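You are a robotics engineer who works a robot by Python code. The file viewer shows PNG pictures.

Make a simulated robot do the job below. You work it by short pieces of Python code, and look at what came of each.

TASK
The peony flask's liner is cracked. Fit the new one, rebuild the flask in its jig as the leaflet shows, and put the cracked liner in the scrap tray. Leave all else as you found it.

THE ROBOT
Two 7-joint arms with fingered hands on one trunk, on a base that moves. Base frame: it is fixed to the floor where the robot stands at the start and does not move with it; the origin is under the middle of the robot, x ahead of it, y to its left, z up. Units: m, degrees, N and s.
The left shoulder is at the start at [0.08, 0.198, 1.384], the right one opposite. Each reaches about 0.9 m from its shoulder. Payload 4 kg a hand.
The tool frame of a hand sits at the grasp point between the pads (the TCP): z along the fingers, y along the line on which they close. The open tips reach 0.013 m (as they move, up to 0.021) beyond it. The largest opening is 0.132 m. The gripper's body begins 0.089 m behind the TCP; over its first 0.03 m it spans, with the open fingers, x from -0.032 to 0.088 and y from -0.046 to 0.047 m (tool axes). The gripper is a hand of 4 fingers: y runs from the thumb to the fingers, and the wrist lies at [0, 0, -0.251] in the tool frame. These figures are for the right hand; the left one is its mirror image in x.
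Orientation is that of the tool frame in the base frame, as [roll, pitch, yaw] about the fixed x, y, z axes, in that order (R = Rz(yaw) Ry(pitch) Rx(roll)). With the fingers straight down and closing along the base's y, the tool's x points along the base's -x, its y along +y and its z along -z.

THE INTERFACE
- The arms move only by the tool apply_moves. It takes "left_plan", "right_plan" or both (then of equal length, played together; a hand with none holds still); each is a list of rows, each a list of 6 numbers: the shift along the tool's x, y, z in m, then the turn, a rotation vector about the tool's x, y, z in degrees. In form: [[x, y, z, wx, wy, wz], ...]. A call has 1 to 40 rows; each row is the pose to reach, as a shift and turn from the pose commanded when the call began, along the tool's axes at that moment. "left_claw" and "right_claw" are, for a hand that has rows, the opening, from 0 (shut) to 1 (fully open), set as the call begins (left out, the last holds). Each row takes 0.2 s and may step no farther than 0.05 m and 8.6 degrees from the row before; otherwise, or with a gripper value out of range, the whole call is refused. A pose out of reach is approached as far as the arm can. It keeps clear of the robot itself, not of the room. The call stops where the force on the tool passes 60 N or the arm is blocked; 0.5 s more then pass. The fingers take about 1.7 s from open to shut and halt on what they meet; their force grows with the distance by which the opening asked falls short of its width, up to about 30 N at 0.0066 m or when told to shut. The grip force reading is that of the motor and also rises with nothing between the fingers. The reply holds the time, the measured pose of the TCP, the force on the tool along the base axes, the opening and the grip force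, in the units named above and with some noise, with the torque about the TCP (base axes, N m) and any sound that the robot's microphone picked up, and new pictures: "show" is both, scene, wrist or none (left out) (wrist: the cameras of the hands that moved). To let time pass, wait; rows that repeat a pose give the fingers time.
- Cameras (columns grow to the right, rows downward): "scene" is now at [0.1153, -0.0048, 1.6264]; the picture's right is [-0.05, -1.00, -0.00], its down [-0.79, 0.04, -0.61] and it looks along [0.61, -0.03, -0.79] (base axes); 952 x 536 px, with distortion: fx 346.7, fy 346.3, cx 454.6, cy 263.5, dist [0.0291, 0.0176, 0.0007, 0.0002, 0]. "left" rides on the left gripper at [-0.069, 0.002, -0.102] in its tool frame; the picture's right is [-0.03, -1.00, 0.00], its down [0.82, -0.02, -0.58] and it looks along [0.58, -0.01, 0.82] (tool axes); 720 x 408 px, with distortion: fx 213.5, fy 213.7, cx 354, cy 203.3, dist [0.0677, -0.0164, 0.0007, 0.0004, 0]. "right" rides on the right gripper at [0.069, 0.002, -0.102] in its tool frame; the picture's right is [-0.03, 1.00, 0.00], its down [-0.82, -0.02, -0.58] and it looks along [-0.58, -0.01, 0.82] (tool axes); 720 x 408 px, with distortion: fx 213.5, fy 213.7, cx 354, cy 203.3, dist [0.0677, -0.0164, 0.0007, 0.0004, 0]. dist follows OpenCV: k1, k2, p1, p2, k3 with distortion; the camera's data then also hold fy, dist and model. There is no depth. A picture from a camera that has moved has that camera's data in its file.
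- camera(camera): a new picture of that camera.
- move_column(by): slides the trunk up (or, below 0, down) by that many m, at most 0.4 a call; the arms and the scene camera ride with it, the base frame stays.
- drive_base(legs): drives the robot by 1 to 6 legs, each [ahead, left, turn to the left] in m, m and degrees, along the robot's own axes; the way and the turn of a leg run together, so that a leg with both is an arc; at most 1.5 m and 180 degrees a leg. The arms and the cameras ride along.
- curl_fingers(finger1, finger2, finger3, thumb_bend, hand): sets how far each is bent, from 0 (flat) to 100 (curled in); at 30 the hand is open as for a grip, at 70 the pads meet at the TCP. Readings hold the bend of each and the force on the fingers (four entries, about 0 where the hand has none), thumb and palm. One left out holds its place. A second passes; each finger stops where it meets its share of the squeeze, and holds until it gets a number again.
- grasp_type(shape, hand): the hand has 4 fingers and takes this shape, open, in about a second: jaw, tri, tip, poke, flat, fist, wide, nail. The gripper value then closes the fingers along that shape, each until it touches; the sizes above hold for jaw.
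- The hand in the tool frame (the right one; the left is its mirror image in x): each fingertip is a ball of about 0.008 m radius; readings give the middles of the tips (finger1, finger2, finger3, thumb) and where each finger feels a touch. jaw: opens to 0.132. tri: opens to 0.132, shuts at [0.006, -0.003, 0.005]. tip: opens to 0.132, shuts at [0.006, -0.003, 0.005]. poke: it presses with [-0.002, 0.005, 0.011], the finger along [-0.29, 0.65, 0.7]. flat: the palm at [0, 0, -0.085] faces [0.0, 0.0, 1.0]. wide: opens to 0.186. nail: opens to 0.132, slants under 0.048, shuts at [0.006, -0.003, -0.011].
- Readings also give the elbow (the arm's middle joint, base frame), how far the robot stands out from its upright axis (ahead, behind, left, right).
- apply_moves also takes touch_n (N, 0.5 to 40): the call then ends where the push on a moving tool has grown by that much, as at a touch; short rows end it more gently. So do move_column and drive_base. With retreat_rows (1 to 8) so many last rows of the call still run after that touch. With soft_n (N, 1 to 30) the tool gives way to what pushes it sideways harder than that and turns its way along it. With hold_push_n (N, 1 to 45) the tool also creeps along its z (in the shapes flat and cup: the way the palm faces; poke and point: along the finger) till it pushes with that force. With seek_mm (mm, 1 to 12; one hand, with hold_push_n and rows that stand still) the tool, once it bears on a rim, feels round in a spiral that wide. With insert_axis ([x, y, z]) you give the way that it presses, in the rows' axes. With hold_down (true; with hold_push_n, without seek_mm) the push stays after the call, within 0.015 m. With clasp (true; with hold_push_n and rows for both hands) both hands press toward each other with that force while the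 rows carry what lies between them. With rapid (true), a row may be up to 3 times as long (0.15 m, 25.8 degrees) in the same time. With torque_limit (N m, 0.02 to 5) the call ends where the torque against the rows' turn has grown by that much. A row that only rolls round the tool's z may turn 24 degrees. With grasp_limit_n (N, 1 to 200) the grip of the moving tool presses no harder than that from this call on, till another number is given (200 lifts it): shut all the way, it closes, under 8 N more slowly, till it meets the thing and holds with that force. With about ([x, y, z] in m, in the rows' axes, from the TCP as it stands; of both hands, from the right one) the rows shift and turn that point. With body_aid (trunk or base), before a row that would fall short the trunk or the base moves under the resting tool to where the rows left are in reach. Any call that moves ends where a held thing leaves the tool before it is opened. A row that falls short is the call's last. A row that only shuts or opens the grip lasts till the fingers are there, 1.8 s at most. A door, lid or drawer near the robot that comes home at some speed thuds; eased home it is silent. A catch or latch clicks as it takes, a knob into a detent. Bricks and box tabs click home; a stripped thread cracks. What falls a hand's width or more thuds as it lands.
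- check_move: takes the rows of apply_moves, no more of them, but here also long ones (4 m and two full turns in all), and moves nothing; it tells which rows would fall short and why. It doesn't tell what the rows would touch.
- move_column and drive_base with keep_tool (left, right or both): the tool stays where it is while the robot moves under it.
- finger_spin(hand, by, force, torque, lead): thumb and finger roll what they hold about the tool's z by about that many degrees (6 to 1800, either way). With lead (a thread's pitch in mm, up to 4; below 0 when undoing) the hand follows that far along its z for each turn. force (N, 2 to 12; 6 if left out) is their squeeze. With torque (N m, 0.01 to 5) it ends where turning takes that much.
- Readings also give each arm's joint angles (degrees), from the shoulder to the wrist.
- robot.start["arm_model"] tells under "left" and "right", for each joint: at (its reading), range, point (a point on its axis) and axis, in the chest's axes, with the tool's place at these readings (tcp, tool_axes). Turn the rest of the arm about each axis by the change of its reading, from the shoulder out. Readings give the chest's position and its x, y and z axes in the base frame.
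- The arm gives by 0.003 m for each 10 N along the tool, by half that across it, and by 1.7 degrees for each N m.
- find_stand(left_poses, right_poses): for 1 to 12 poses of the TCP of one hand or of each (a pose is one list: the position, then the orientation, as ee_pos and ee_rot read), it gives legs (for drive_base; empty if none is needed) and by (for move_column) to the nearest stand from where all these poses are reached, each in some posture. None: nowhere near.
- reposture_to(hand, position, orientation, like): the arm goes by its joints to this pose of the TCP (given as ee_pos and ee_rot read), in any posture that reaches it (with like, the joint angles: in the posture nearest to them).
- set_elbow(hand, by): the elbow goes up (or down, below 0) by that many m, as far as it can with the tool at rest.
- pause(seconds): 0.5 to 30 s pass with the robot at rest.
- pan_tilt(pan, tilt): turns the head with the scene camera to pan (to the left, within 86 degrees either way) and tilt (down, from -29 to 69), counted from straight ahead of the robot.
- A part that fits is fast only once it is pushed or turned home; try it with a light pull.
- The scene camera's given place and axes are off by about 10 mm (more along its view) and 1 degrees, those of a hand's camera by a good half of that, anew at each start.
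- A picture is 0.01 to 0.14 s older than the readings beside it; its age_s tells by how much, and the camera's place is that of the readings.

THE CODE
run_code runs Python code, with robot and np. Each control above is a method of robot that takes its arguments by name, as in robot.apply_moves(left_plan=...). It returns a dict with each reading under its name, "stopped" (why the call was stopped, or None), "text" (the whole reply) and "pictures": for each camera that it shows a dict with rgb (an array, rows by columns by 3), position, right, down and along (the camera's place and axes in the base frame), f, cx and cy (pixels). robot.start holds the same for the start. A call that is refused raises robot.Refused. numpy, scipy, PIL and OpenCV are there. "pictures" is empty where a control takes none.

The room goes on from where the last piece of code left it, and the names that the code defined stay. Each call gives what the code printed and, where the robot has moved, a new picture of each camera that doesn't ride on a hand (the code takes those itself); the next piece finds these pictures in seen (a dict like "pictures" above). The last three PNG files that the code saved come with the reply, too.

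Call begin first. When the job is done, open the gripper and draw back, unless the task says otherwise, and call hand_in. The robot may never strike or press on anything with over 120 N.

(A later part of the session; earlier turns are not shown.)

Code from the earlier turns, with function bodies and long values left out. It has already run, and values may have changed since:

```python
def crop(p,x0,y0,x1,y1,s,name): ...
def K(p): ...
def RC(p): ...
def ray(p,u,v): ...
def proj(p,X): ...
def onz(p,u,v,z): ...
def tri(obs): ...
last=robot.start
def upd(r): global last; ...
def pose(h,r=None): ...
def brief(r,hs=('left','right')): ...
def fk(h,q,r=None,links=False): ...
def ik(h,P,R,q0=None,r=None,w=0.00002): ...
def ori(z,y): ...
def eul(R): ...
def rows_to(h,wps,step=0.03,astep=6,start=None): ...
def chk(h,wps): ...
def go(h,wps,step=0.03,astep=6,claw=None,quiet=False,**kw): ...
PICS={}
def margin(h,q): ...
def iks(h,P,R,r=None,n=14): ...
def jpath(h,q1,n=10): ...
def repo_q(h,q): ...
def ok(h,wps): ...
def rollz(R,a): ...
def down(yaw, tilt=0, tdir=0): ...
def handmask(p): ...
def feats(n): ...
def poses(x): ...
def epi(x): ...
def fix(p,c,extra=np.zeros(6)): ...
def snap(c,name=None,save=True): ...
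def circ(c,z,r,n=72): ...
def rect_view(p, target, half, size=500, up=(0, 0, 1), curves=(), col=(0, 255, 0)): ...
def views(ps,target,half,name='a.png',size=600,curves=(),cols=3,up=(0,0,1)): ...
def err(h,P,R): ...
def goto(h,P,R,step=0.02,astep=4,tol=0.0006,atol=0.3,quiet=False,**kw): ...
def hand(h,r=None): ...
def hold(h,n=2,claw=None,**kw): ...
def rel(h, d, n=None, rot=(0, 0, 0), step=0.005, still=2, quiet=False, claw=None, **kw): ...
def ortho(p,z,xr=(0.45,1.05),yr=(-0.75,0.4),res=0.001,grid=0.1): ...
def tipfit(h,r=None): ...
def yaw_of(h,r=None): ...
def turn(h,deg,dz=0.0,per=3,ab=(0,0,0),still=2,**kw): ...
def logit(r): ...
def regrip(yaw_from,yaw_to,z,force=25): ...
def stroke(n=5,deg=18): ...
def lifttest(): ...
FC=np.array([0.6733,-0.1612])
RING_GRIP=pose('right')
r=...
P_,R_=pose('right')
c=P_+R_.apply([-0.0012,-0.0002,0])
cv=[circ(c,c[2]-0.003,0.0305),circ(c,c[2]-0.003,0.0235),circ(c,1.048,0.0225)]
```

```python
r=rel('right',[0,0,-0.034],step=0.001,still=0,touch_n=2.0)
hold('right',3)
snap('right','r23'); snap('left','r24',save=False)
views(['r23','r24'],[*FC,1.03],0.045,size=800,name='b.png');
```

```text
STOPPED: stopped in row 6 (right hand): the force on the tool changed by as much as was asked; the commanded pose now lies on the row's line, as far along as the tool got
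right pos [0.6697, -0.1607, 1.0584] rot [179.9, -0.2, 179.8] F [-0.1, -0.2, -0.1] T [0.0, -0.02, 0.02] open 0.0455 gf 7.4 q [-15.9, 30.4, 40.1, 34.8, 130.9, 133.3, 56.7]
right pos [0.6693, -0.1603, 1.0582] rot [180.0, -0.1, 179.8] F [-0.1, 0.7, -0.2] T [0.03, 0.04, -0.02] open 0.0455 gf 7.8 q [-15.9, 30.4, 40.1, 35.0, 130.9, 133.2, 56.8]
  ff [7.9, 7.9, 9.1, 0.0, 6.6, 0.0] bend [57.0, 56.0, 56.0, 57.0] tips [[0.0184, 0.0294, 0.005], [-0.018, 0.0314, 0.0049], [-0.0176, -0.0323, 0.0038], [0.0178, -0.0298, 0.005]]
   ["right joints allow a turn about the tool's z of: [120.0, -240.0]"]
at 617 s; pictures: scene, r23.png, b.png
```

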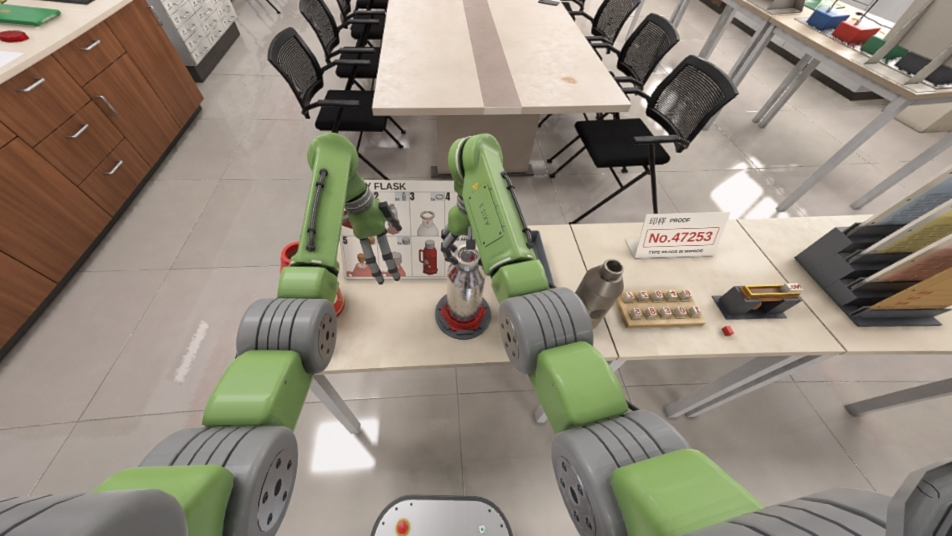

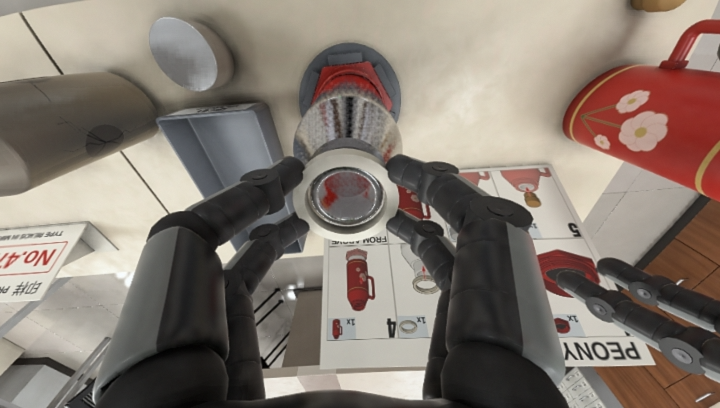

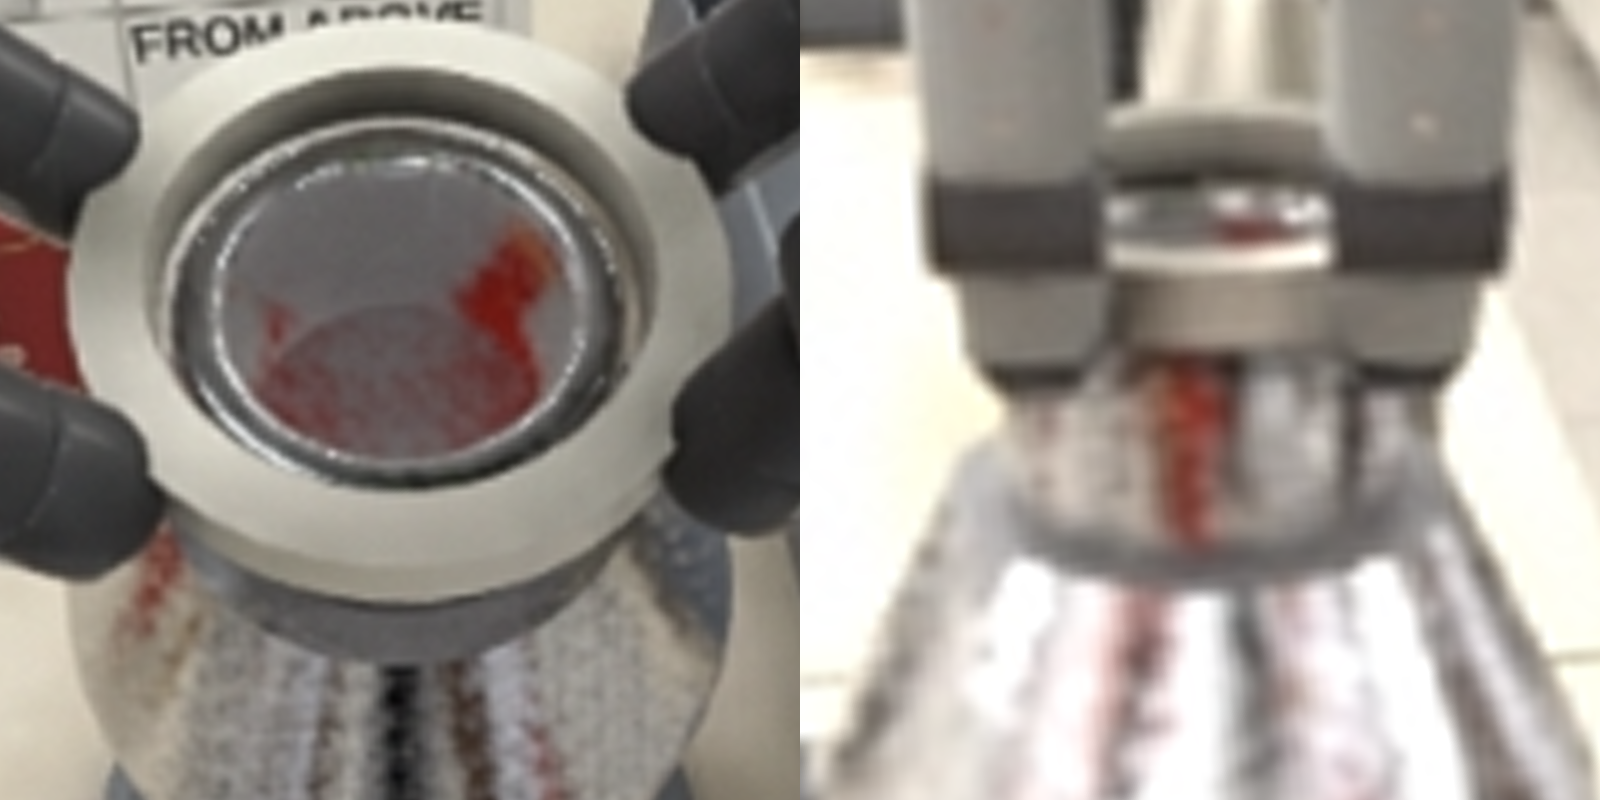

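```python
rel('right',[0.001,0,0.0005],step=0.001,still=3)
r=rel('right',[0,0,-0.008],step=0.0007,still=0,touch_n=2.0)
hold('right',3)
snap('right','r23'); snap('left','r24',save=False)
views(['r23','r24'],[*FC,1.04],0.045,size=800,name='b.png');
```

```text
right pos [0.6697, -0.1606, 1.0583] rot [180.0, -0.1, 179.8] F [0.6, 0.5, -0.3] T [0.04, -0.01, -0.02] open 0.0455 gf 8.0 q [-15.9, 30.5, 39.9, 34.9, 130.9, 133.2, 56.8]
STOPPED: stopped in row 4 (right hand): the force on the tool changed by as much as was asked; the commanded pose now lies on the row's line, as far along as the tool got
right pos [0.6696, -0.1603, 1.0583] rot [180.0, -0.2, 179.8] F [-0.2, 0.8, 0.1] T [0.01, 0.02, 0.01] open 0.0457 gf 8.1 q [-15.9, 30.5, 40.0, 34.9, 130.9, 133.3, 56.7]
right pos [0.6712, -0.1616, 1.0603] rot [179.9, -0.2, 179.8] F [0.8, 0.0, -0.1] T [-0.01, 0.01, 0.0] open 0.0457 gf 8.0 q [-15.9, 30.5, 40.2, 34.8, 130.6, 133.6, 56.5]
  ff [7.8, 8.1, 9.1, 0.0, 6.6, 0.0] bend [57.0, 56.0, 56.0, 57.0] tips [[0.0184, 0.0294, 0.005], [-0.018, 0.0314, 0.0049], [-0.0179, -0.0322, 0.0039], [0.0178, -0.0298, 0.005]]
   ["right joints allow a turn about the tool's z of: [120.0, -240.0]"]
at 620 s; pictures: scene, r23.png, b.png
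```

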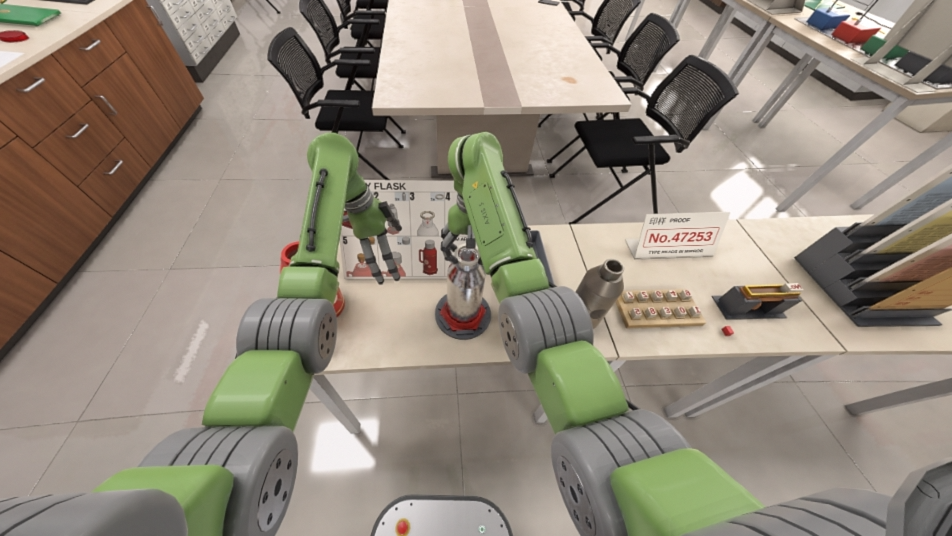

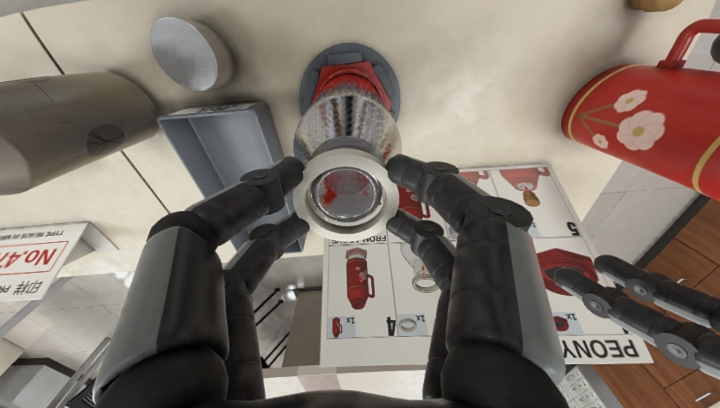

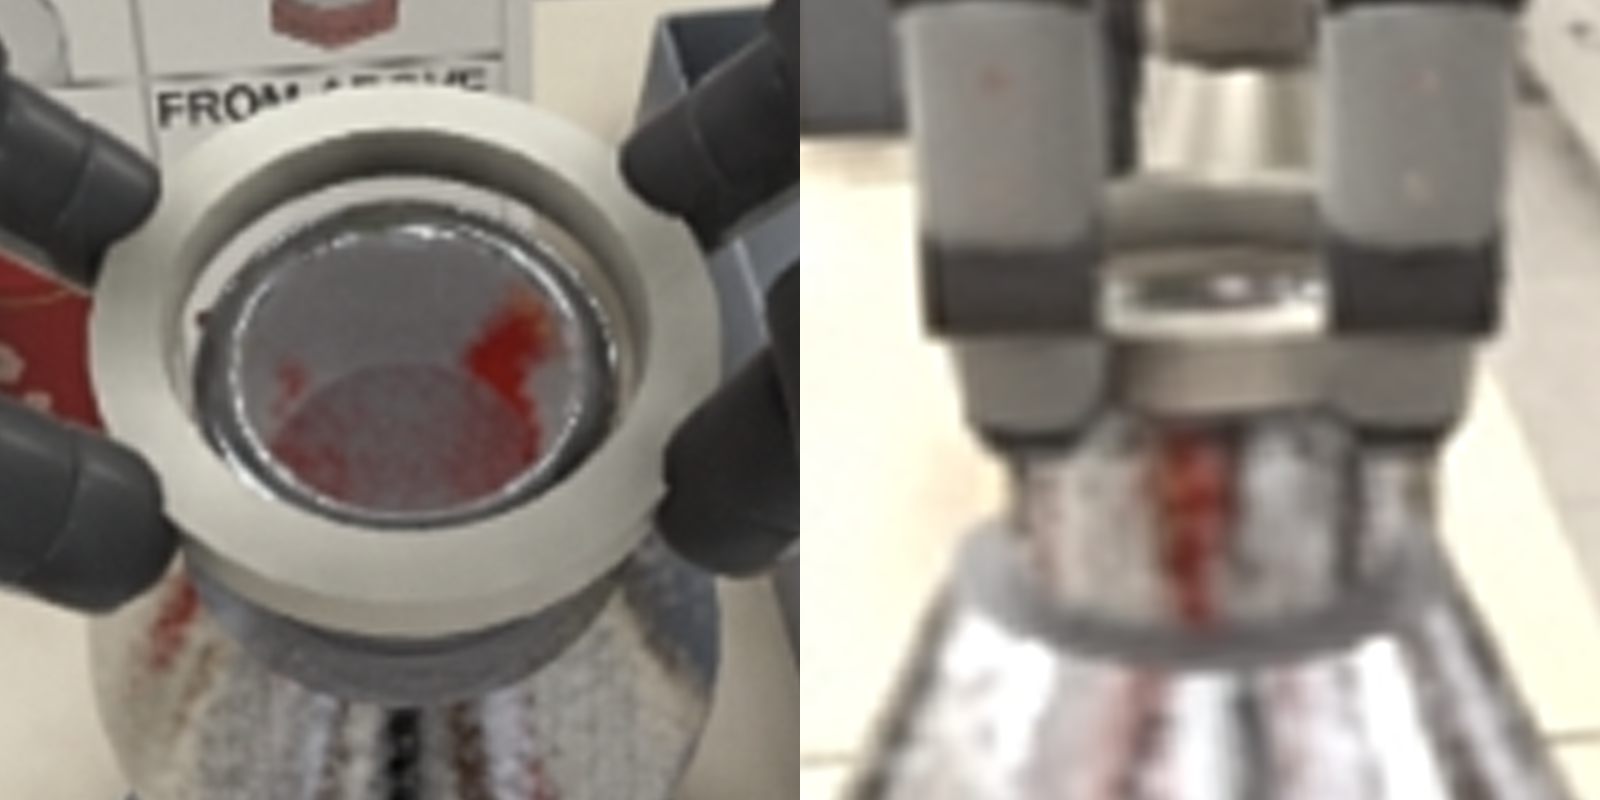

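```python
rel('right',[0,0,0.012],step=0.003,still=4)
snap('right','r25',save=False); snap('left','r26',save=False)
def samepose(p,ref):
    q=dict(p); q.update({k:ref[k] for k in ('position','right','down','along')}); return q
views([samepose(PICS[n],PICS['r26']) for n in ('r18','r26','r24')],[*FC,1.05],0.04,size=640,name='a.png',curves=[circ(FC,1.047,0.0225),circ(FC,1.019,0.028)]);
# right camera: everything in the hand's frame of r13
ref=PICS['r13']; P13=RING_GRIP[0]
views([samepose(PICS[n],ref) for n in ('r13','r15','r23','r25')],[P13[0]+0.001,P13[1],P13[2]-0.006],0.04,size=700,cols=2,name='b.png');
```

```text
right pos [0.6694, -0.1628, 1.0715] rot [180.0, -0.1, 179.8] F [-0.1, -0.2, -0.2] T [0.0, 0.04, 0.01] open 0.0457 gf 8.1 q [-15.9, 30.8, 41.7, 34.1, 129.3, 135.5, 55.2]
at 622 s; pictures: scene, a.png, b.png
```

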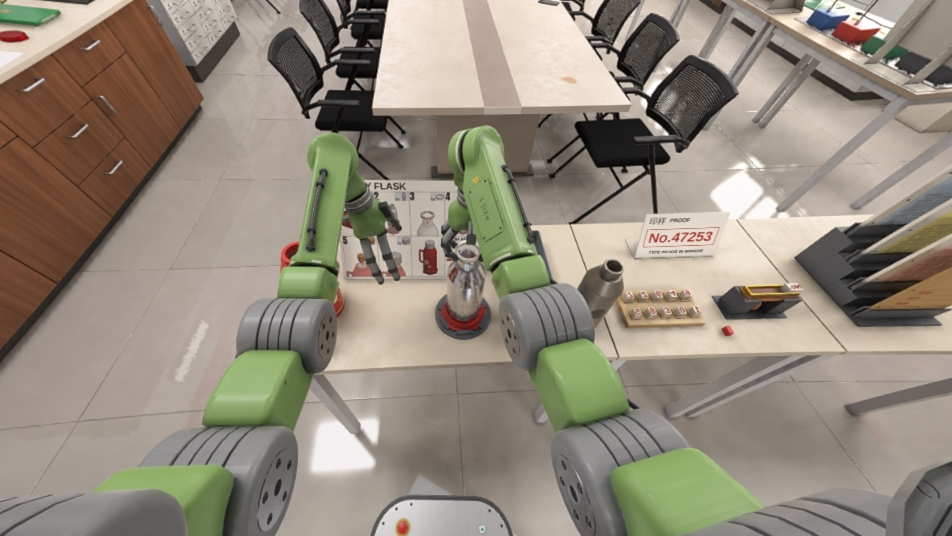

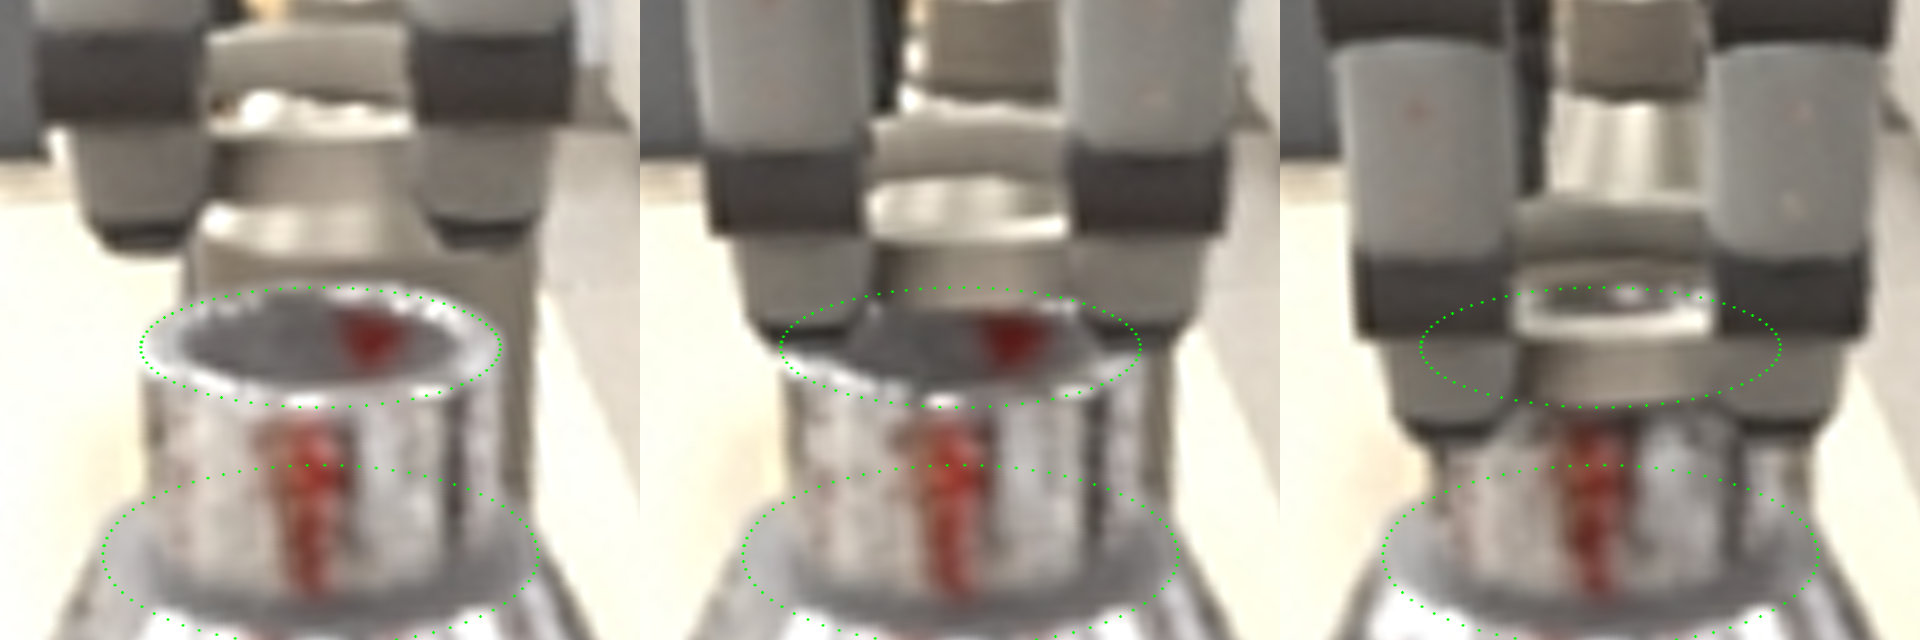

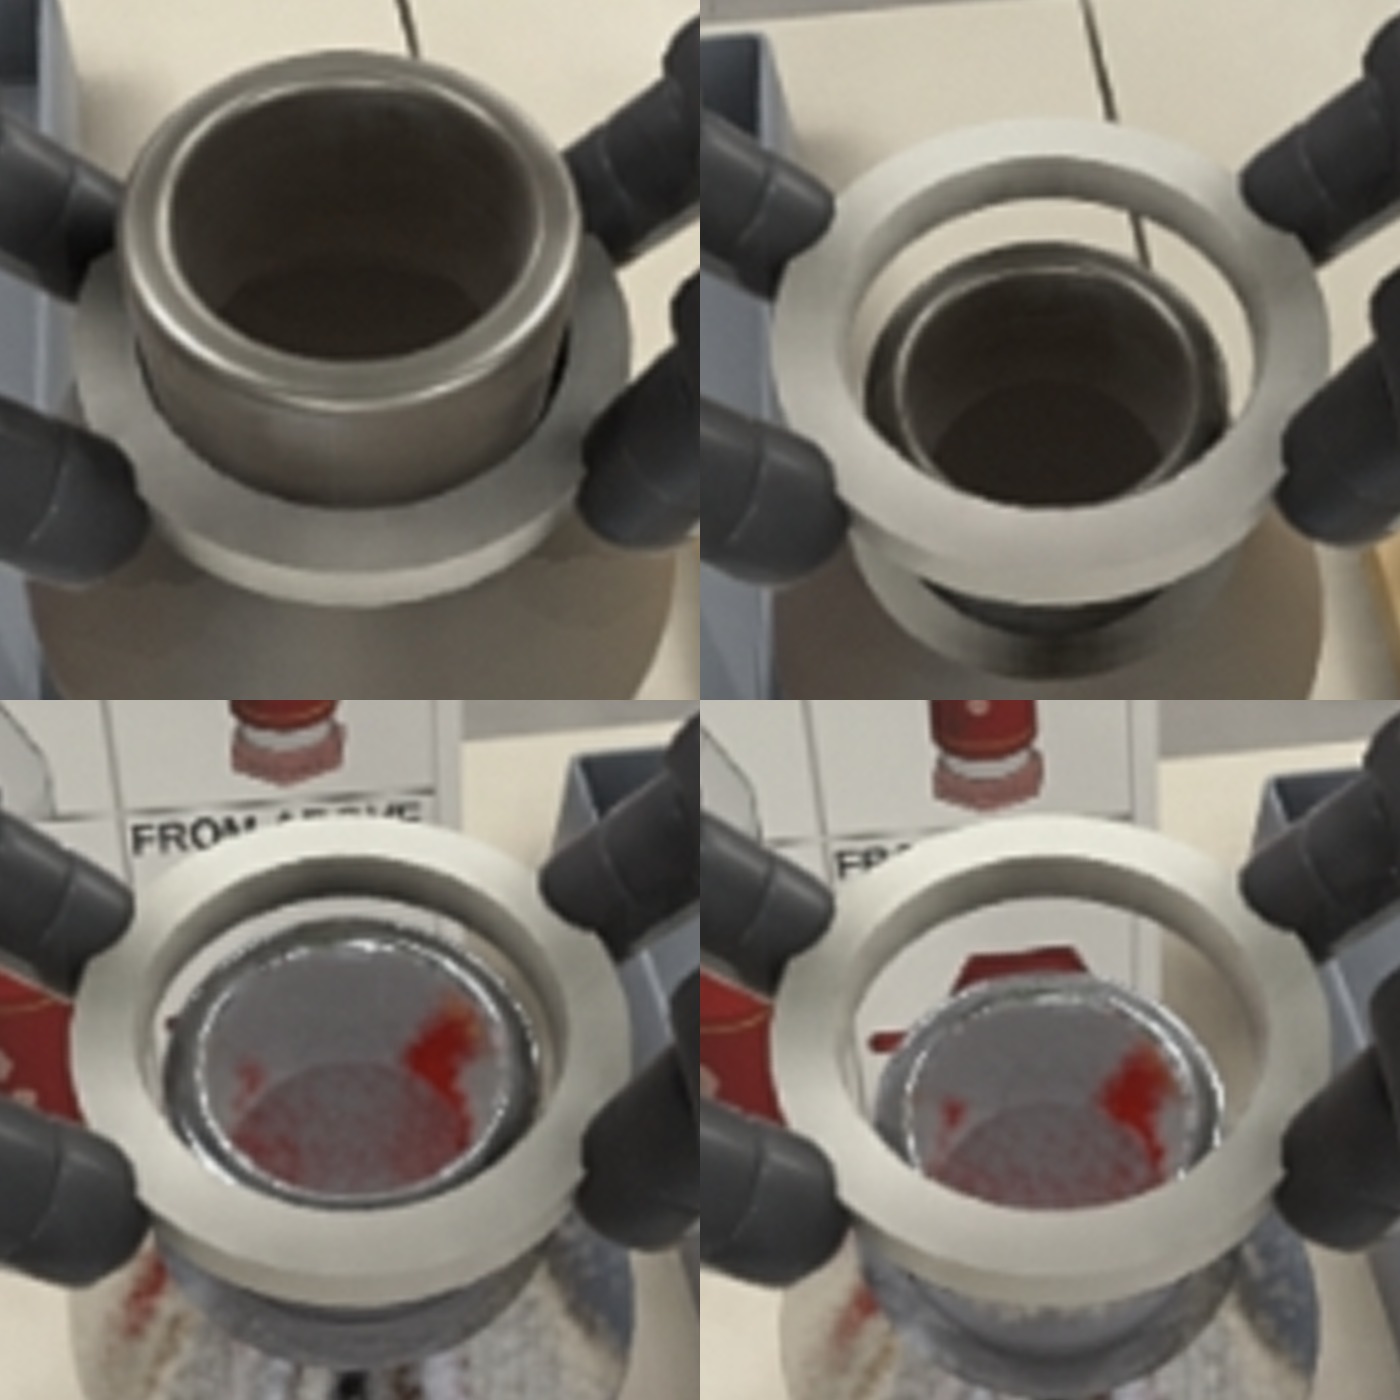

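```python
def ft(h,n=8):
    Fs=[];Ts=[];Ps=[]
    for k in range(n):
        r=upd(robot.pause(seconds=0.5)); Fs.append(r[h+'_contact_force']); Ts.append(r[h+'_wrist_torque']); Ps.append(r[h+'_ee_pos'])
    return np.mean(Fs,0),np.mean(Ts,0),np.mean(Ps,0)
F0,T0,P0=ft('right'); print(F0,T0,P0)
r=rel('right',[0,0,-0.02],step=0.0008,still=0,touch_n=2.0)
if r['stopped']:
    for k in range(5):
        r=rel('right',[0,0,-0.0007],step=0.001,still=4)
        if r['right_contact_force'][2]-F0[2]>3.0: break
F1,T1,P1=ft('right'); print(F1-F0,T1-T0,P1); dF=F1-F0; dT=T1-T0
print('contact at',-dT[1]/dF[2],dT[0]/dF[2])
snap('right','r27',save=False); snap('left','r28',save=False)
views([samepose(PICS[n],ref) for n in ('r27',)],[P13[0]+0.001,P13[1],P13[2]-0.006],0.04,size=800,cols=2,name='b.png');
views([samepose(PICS[n],PICS['r26']) for n in ('r26','r28')],[*FC,1.05],0.04,size=640,name='a.png');
```

```text
[-0.075   0.1375  0.05  ] [-0.0075  0.0013  0.0062] [ 0.6694 -0.1628  1.0715]
STOPPED: stopped in row 21 (right hand): the force on the tool changed by as much as was asked; the commanded pose now lies on the row's line, as far along as the tool got
right pos [0.6701, -0.1606, 1.0583] rot [180.0, -0.2, 179.8] F [-0.3, -0.4, 0.5] T [0.05, 0.04, 0.0] open 0.0457 gf 7.9 q [-15.9, 30.9, 39.5, 35.0, 130.8, 133.4, 56.7]
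right pos [0.6711, -0.1603, 1.0609] rot [180.0, -0.1, 179.8] F [0.4, -0.7, 0.0] T [-0.01, -0.02, -0.02] open 0.0457 gf 7.8 q [-16.0, 30.9, 39.6, 35.0, 130.7, 133.5, 56.6]
right pos [0.671, -0.162, 1.0587] rot [180.0, -0.1, 179.8] F [0.1, -0.6, 0.2] T [0.01, -0.05, 0.01] open 0.0457 gf 8.4 q [-15.9, 31.0, 39.4, 35.0, 130.9, 133.3, 56.7]
right pos [0.671, -0.162, 1.0587] rot [180.0, -0.1, 179.8] F [0.8, -0.1, -0.6] T [0.0, -0.01, 0.03] open 0.0454 gf 8.1 q [-15.9, 31.0, 39.4, 35.0, 130.9, 133.3, 56.7]
right pos [0.6715, -0.1628, 1.058] rot [180.0, -0.1, 179.8] F [0.6, -0.1, 0.3] T [0.0, -0.02, -0.01] open 0.0454 gf 7.9 q [-15.9, 30.8, 39.4, 35.1, 130.9, 133.2, 56.7]
right pos [0.6708, -0.163, 1.0569] rot [180.0, -0.1, 179.8] F [0.5, 1.1, 0.1] T [-0.03, 0.04, 0.0] open 0.0454 gf 8.1 q [-15.9, 30.7, 39.4, 35.3, 130.9, 133.2, 56.8]
[-0.0625 -0.4625  0.1375] [ 0.01    0.005  -0.0087] [ 0.6708 -0.163   1.0569]
contact at -0.036363636363636355 0.07272727272727272
at 640 s; pictures: scene, b.png, a.png
```

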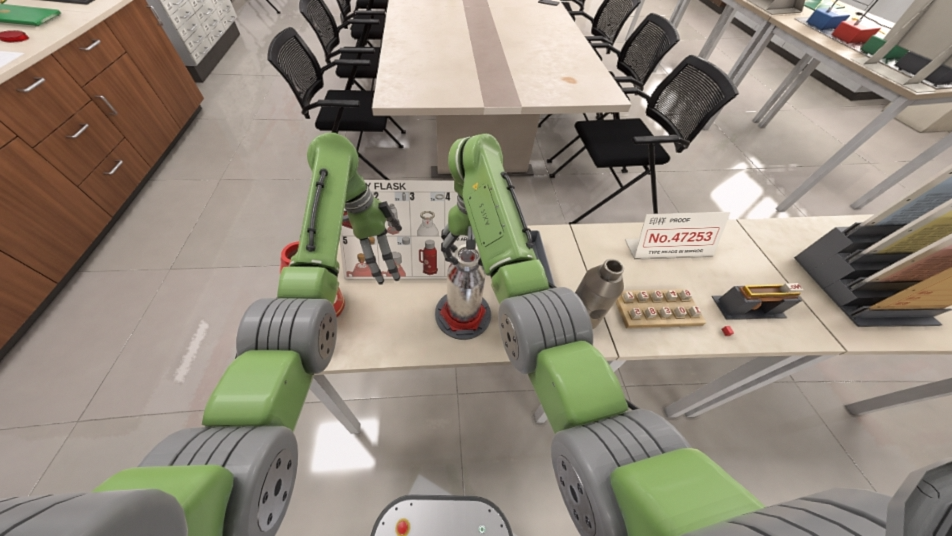

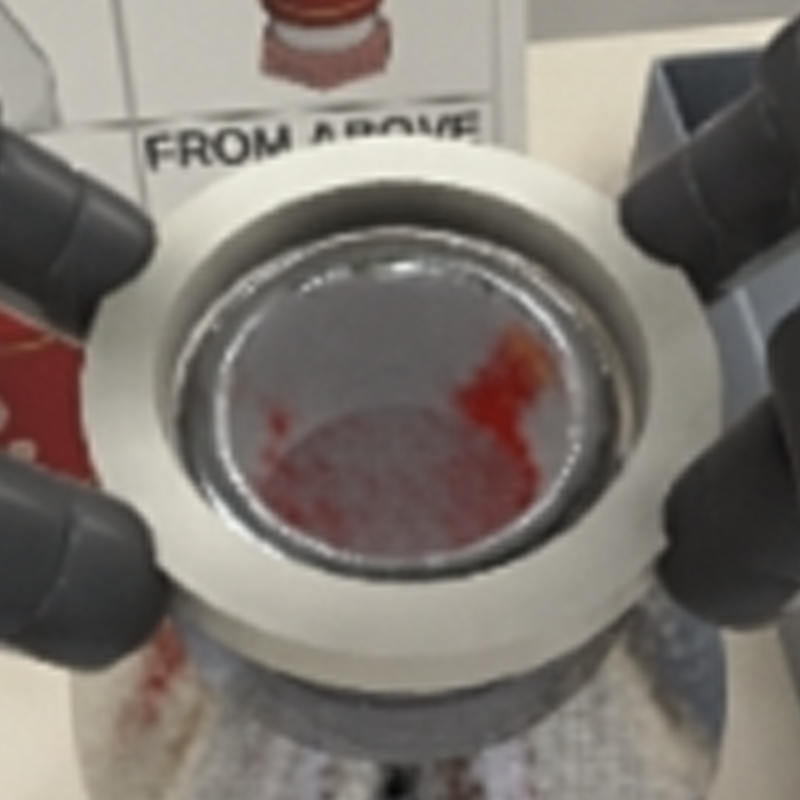

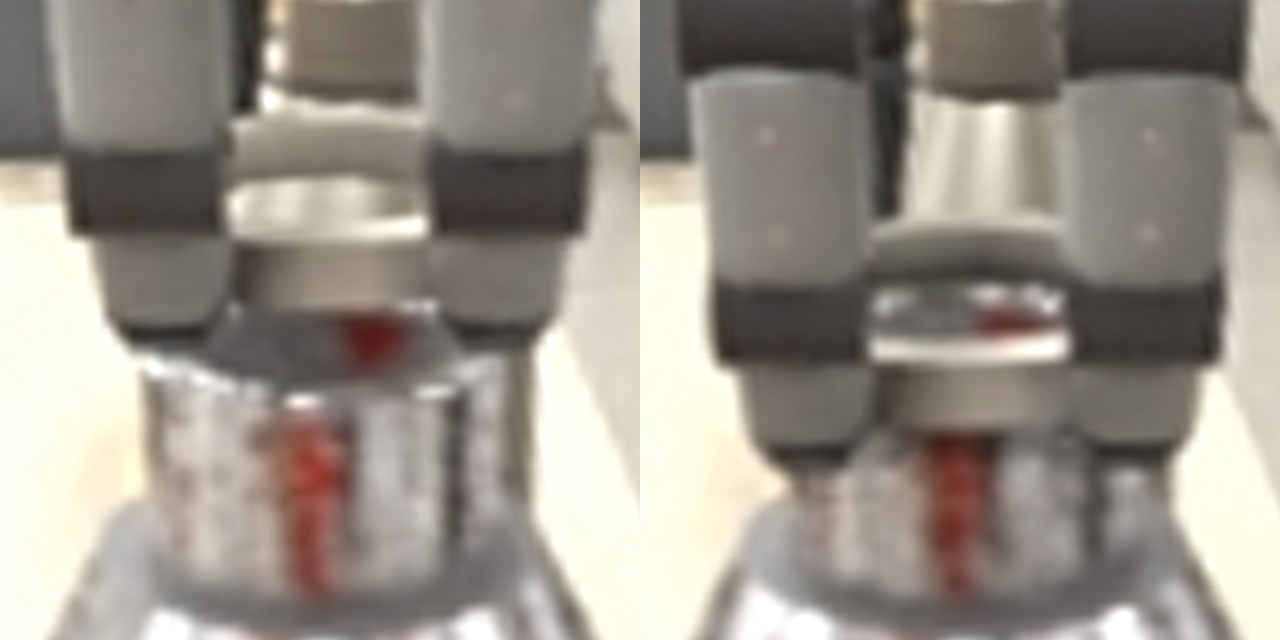

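```python
for k in range(8):
    r=rel('right',[0,0,-0.0008],step=0.001,still=4)
    if r['right_contact_force'][2]-F0[2]>2.8: break
F1,T1,P1=ft('right',6); print(F1-F0,T1-T0,P1); dF=F1-F0; dT=T1-T0
print('contact at',-dT[1]/dF[2],dT[0]/dF[2]); hand('right')
snap('right','r27',save=False); snap('left','r28',save=False)
views([samepose(PICS[n],ref) for n in ('r27',)],[P13[0]+0.001,P13[1],P13[2]-0.006],0.04,size=800,cols=2,name='b.png');
views([samepose(PICS[n],PICS['r26']) for n in ('r26','r28')],[*FC,1.05],0.04,size=640,name='a.png');
```

```text
right pos [0.6714, -0.1613, 1.0574] rot [180.0, -0.1, 179.8] F [-0.3, 0.3, -0.4] T [0.03, 0.01, 0.0] open 0.0454 gf 7.8 q [-15.9, 30.9, 39.0, 35.2, 131.1, 132.9, 57.0]
right pos [0.6707, -0.1622, 1.0557] rot [180.0, -0.1, 179.8] F [0.5, -0.2, -0.1] T [0.02, -0.02, 0.02] open 0.0455 gf 8.1 q [-15.9, 30.7, 39.0, 35.4, 131.2, 132.8, 57.0]
right pos [0.6717, -0.1621, 1.0553] rot [180.0, -0.1, 179.8] F [0.1, -1.3, -0.8] T [-0.01, 0.04, 0.03] open 0.0455 gf 8.0 q [-15.9, 31.0, 38.6, 35.3, 131.4, 132.5, 57.3]
right pos [0.6718, -0.1622, 1.0553] rot [180.0, -0.1, 179.8] F [-0.1, -0.6, -0.6] T [0.03, 0.0, 0.01] open 0.0455 gf 8.2 q [-15.9, 31.0, 38.6, 35.3, 131.4, 132.5, 57.3]
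right pos [0.6711, -0.1612, 1.0534] rot [180.0, -0.1, 179.8] F [-0.2, 0.0, 0.2] T [0.01, 0.01, -0.01] open 0.0455 gf 8.7 q [-15.9, 30.8, 38.6, 35.4, 131.4, 132.4, 57.3]
right pos [0.6711, -0.1612, 1.0534] rot [180.0, -0.1, 179.8] F [0.1, -0.3, 0.1] T [0.01, 0.01, -0.02] open 0.0454 gf 8.2 q [-15.9, 30.8, 38.6, 35.4, 131.4, 132.4, 57.3]
right pos [0.6711, -0.1613, 1.0522] rot [180.0, -0.2, 179.8] F [0.9, -0.4, 1.0] T [-0.03, -0.02, -0.01] open 0.0454 gf 8.4 q [-15.9, 30.9, 38.4, 35.4, 131.6, 132.2, 57.5]
right pos [0.6716, -0.1611, 1.0512] rot [180.0, -0.1, 179.8] F [-0.3, -0.1, -0.6] T [0.02, -0.01, 0.03] open 0.0454 gf 7.8 q [-15.9, 30.8, 38.2, 35.7, 131.7, 132.0, 57.6]
[-0.2417 -0.2208 -0.5833] [ 0.0125 -0.0013  0.0038] [ 0.6716 -0.1611  1.0512]
contact at -0.002142857142857143 -0.02142857142857143
  ff [7.1, 7.9, 8.4, 0.0, 6.6, 0.1] bend [57.0, 56.0, 56.0, 56.0] tips [[0.0182, 0.0305, 0.005], [-0.018, 0.0314, 0.0049], [-0.0184, -0.0324, 0.0053], [0.0178, -0.0298, 0.005]]
at 652 s; pictures: scene, b.png, a.png
```

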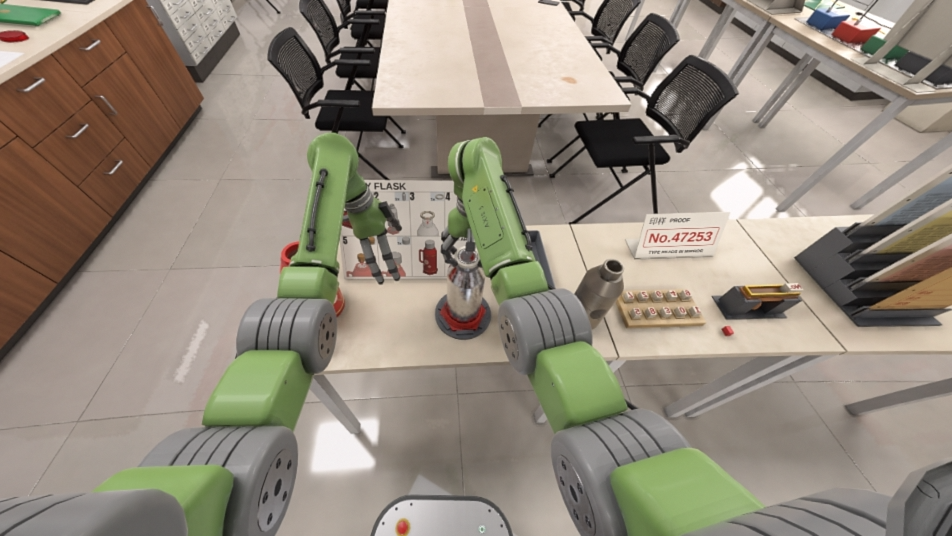

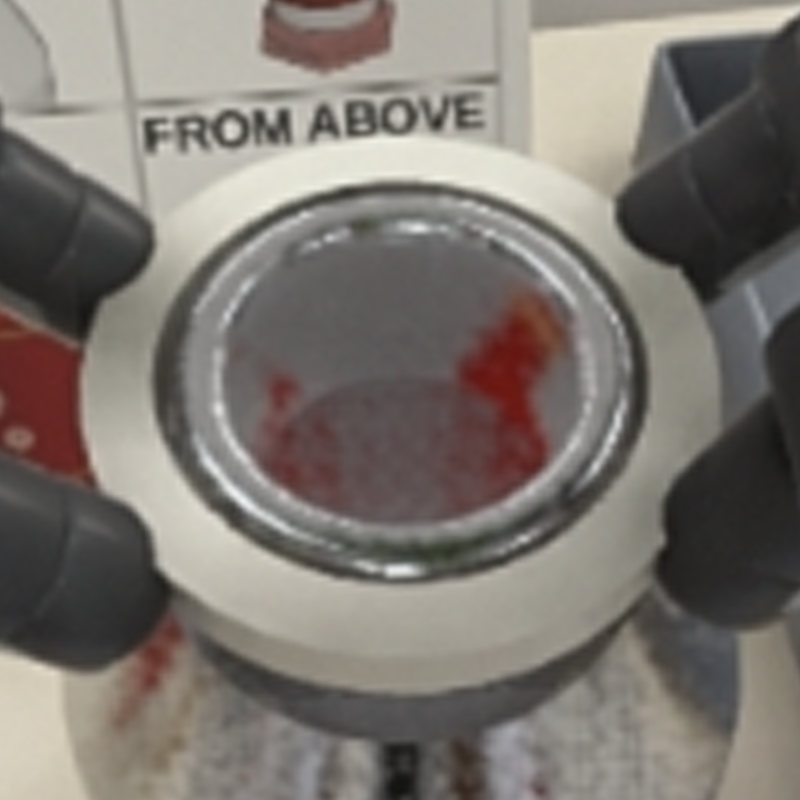

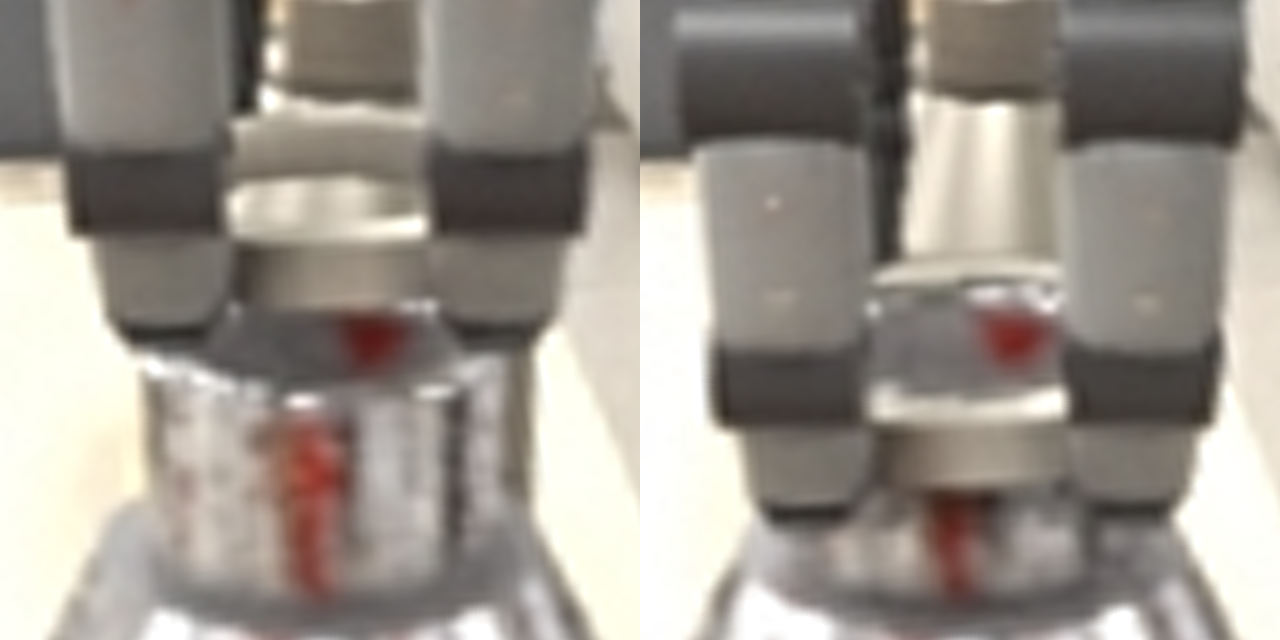

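```python
r=rel('right',[0,0,-0.026],step=0.0008,still=0,touch_n=3.0)
hold('right',3)
snap('right','r27',save=False); snap('left','r28',save=False)
views([samepose(PICS[n],ref) for n in ('r13','r27',)],[P13[0]+0.001,P13[1],P13[2]-0.006],0.04,size=700,cols=2,name='b.png');
```

```text
STOPPED: stopped in row 30 (right hand): the force on the tool changed by as much as was asked; the commanded pose now lies on the row's line, as far along as the tool got
right pos [0.6706, -0.1609, 1.0305] rot [180.0, -0.2, 179.8] F [-0.3, 0.1, -0.1] T [-0.04, 0.01, 0.04] open 0.0446 gf 7.9 q [-15.9, 30.9, 35.0, 36.7, 134.0, 128.5, 59.9]
right pos [0.6718, -0.1618, 1.0329] rot [180.0, -0.1, 179.8] F [0.2, -0.4, -0.6] T [-0.02, 0.02, -0.03] open 0.0446 gf 7.8 q [-15.9, 31.0, 35.2, 36.6, 133.8, 128.8, 59.7]
  ff [7.9, 7.7, 8.6, 0.0, 6.9, 0.1] bend [57.0, 56.0, 56.0, 57.0] tips [[0.0183, 0.0294, 0.0048], [-0.018, 0.0314, 0.0049], [-0.0184, -0.0324, 0.0053], [0.0178, -0.0298, 0.005]]
   ["right joints allow a turn about the tool's z of: [120.0, -240.0]"]
at 660 s; pictures: scene, b.png
```

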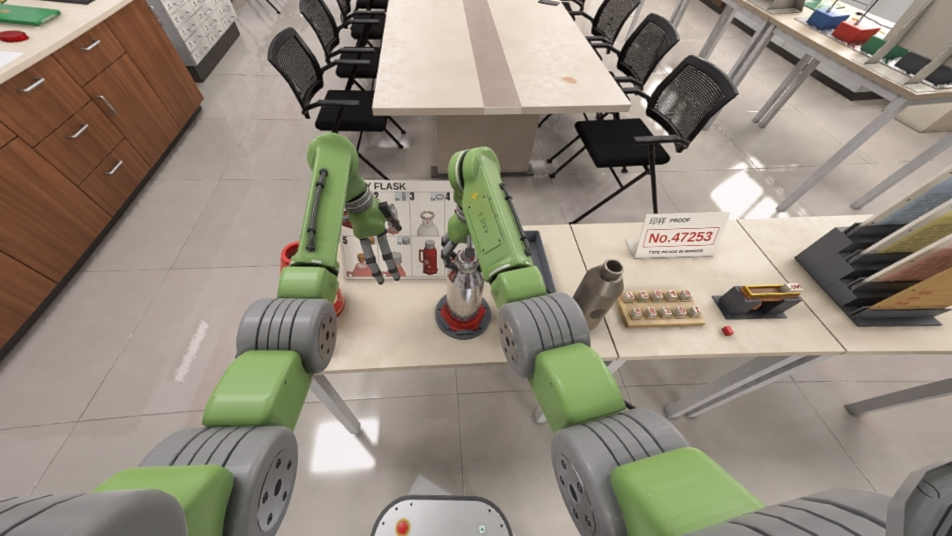

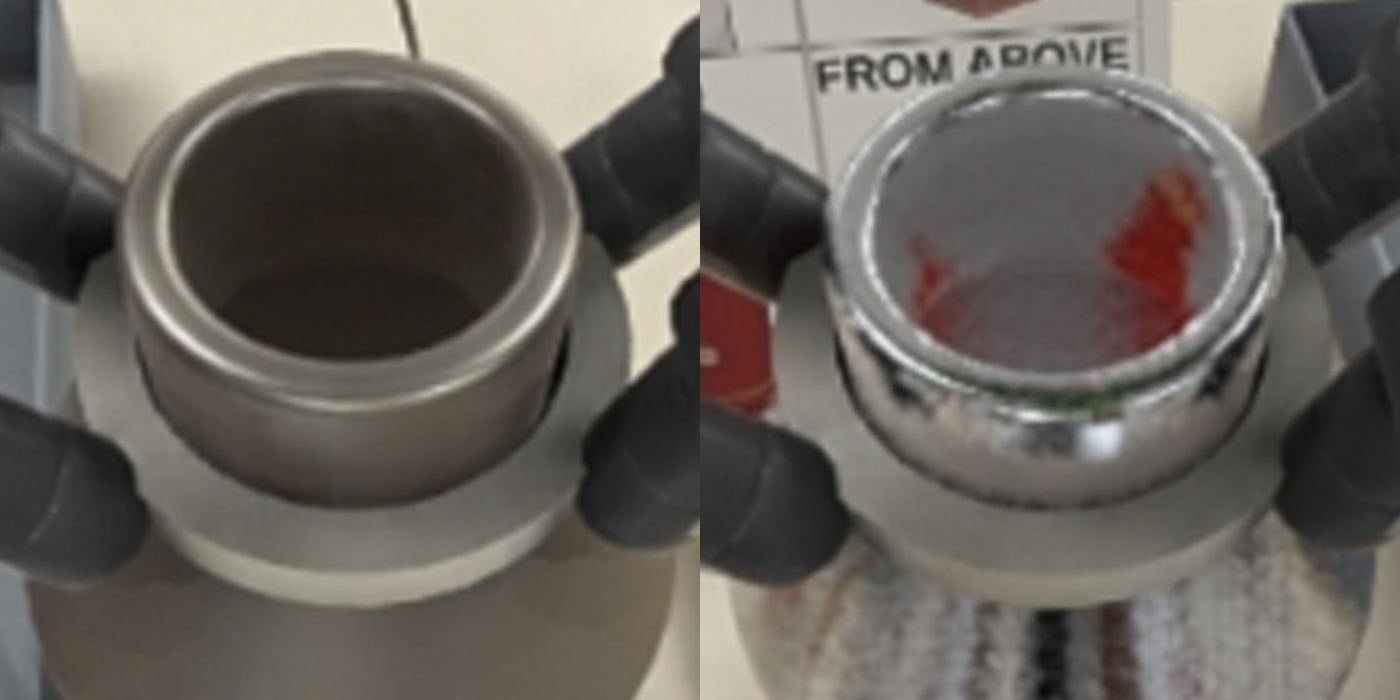

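```python
rel('right',[0,0,-0.0022],step=0.0008,still=4)
hold('right',5,claw=0.62)
rel('right',[0,0,0.06],step=0.005,touch_n=3)
upd(robot.pause(seconds=0.5)); snap('right','t1',save=False); snap('left','t2',save=False)
W=[([0.60,-0.27,1.10],down(25,10,40)),([0.52,-0.36,1.04],down(48,22,48))]
if ok('right',W): go('right',W,step=0.015,astep=4,claw=1.0)
upd(robot.pause(seconds=0.5)); snap('right','t3',save=False)
cv=[circ(FC,1.047,0.0225),circ(FC,1.0275,0.0305),circ(FC,1.020,0.0305)]
views(['t1','t2','t3','n1','n2','k5'],[*FC,1.03],0.05,curves=cv);
```

```text
right pos [0.6706, -0.1613, 1.0297] rot [180.0, -0.1, 179.8] F [-0.8, 0.2, 0.4] T [0.01, 0.04, 0.0] open 0.0446 gf 8.0 q [-15.9, 30.8, 35.0, 36.7, 134.0, 128.5, 59.9]
right pos [0.6706, -0.1613, 1.0297] rot [180.0, -0.1, 179.8] F [0.1, 0.1, -0.2] T [0.02, 0.0, -0.03] open 0.0806 gf 0.0 q [-15.9, 30.8, 35.0, 36.7, 134.0, 128.5, 59.9]
  ff [0.0, 0.1, 0.0, 0.0, 0.0, 0.1] bend [45.0, 45.0, 45.0, 46.0] tips [[0.0173, 0.0491, 0.0044], [-0.018, 0.0496, 0.0056], [-0.0186, -0.0492, 0.0048], [0.0192, -0.0486, 0.0054]]
   ["right joints allow a turn about the tool's z of: [120.0, -240.0]"]
right pos [0.6702, -0.1607, 1.0893] rot [180.0, -0.2, 179.8] F [0.1, 1.0, 0.1] T [-0.02, -0.04, -0.01] open 0.0806 gf 0.0 q [-16.0, 31.3, 43.5, 33.7, 126.8, 139.1, 52.8]
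right pos [0.5232, -0.3607, 1.041] rot [179.7, 22.1, -132.1] F [0.7, 0.5, -0.3] T [0.01, 0.03, -0.04] open 0.1318 gf 0.0 q [19.4, -31.1, 73.7, 70.2, 154.3, 129.5, -17.7]
at 672 s; pictures: scene, a.png
```

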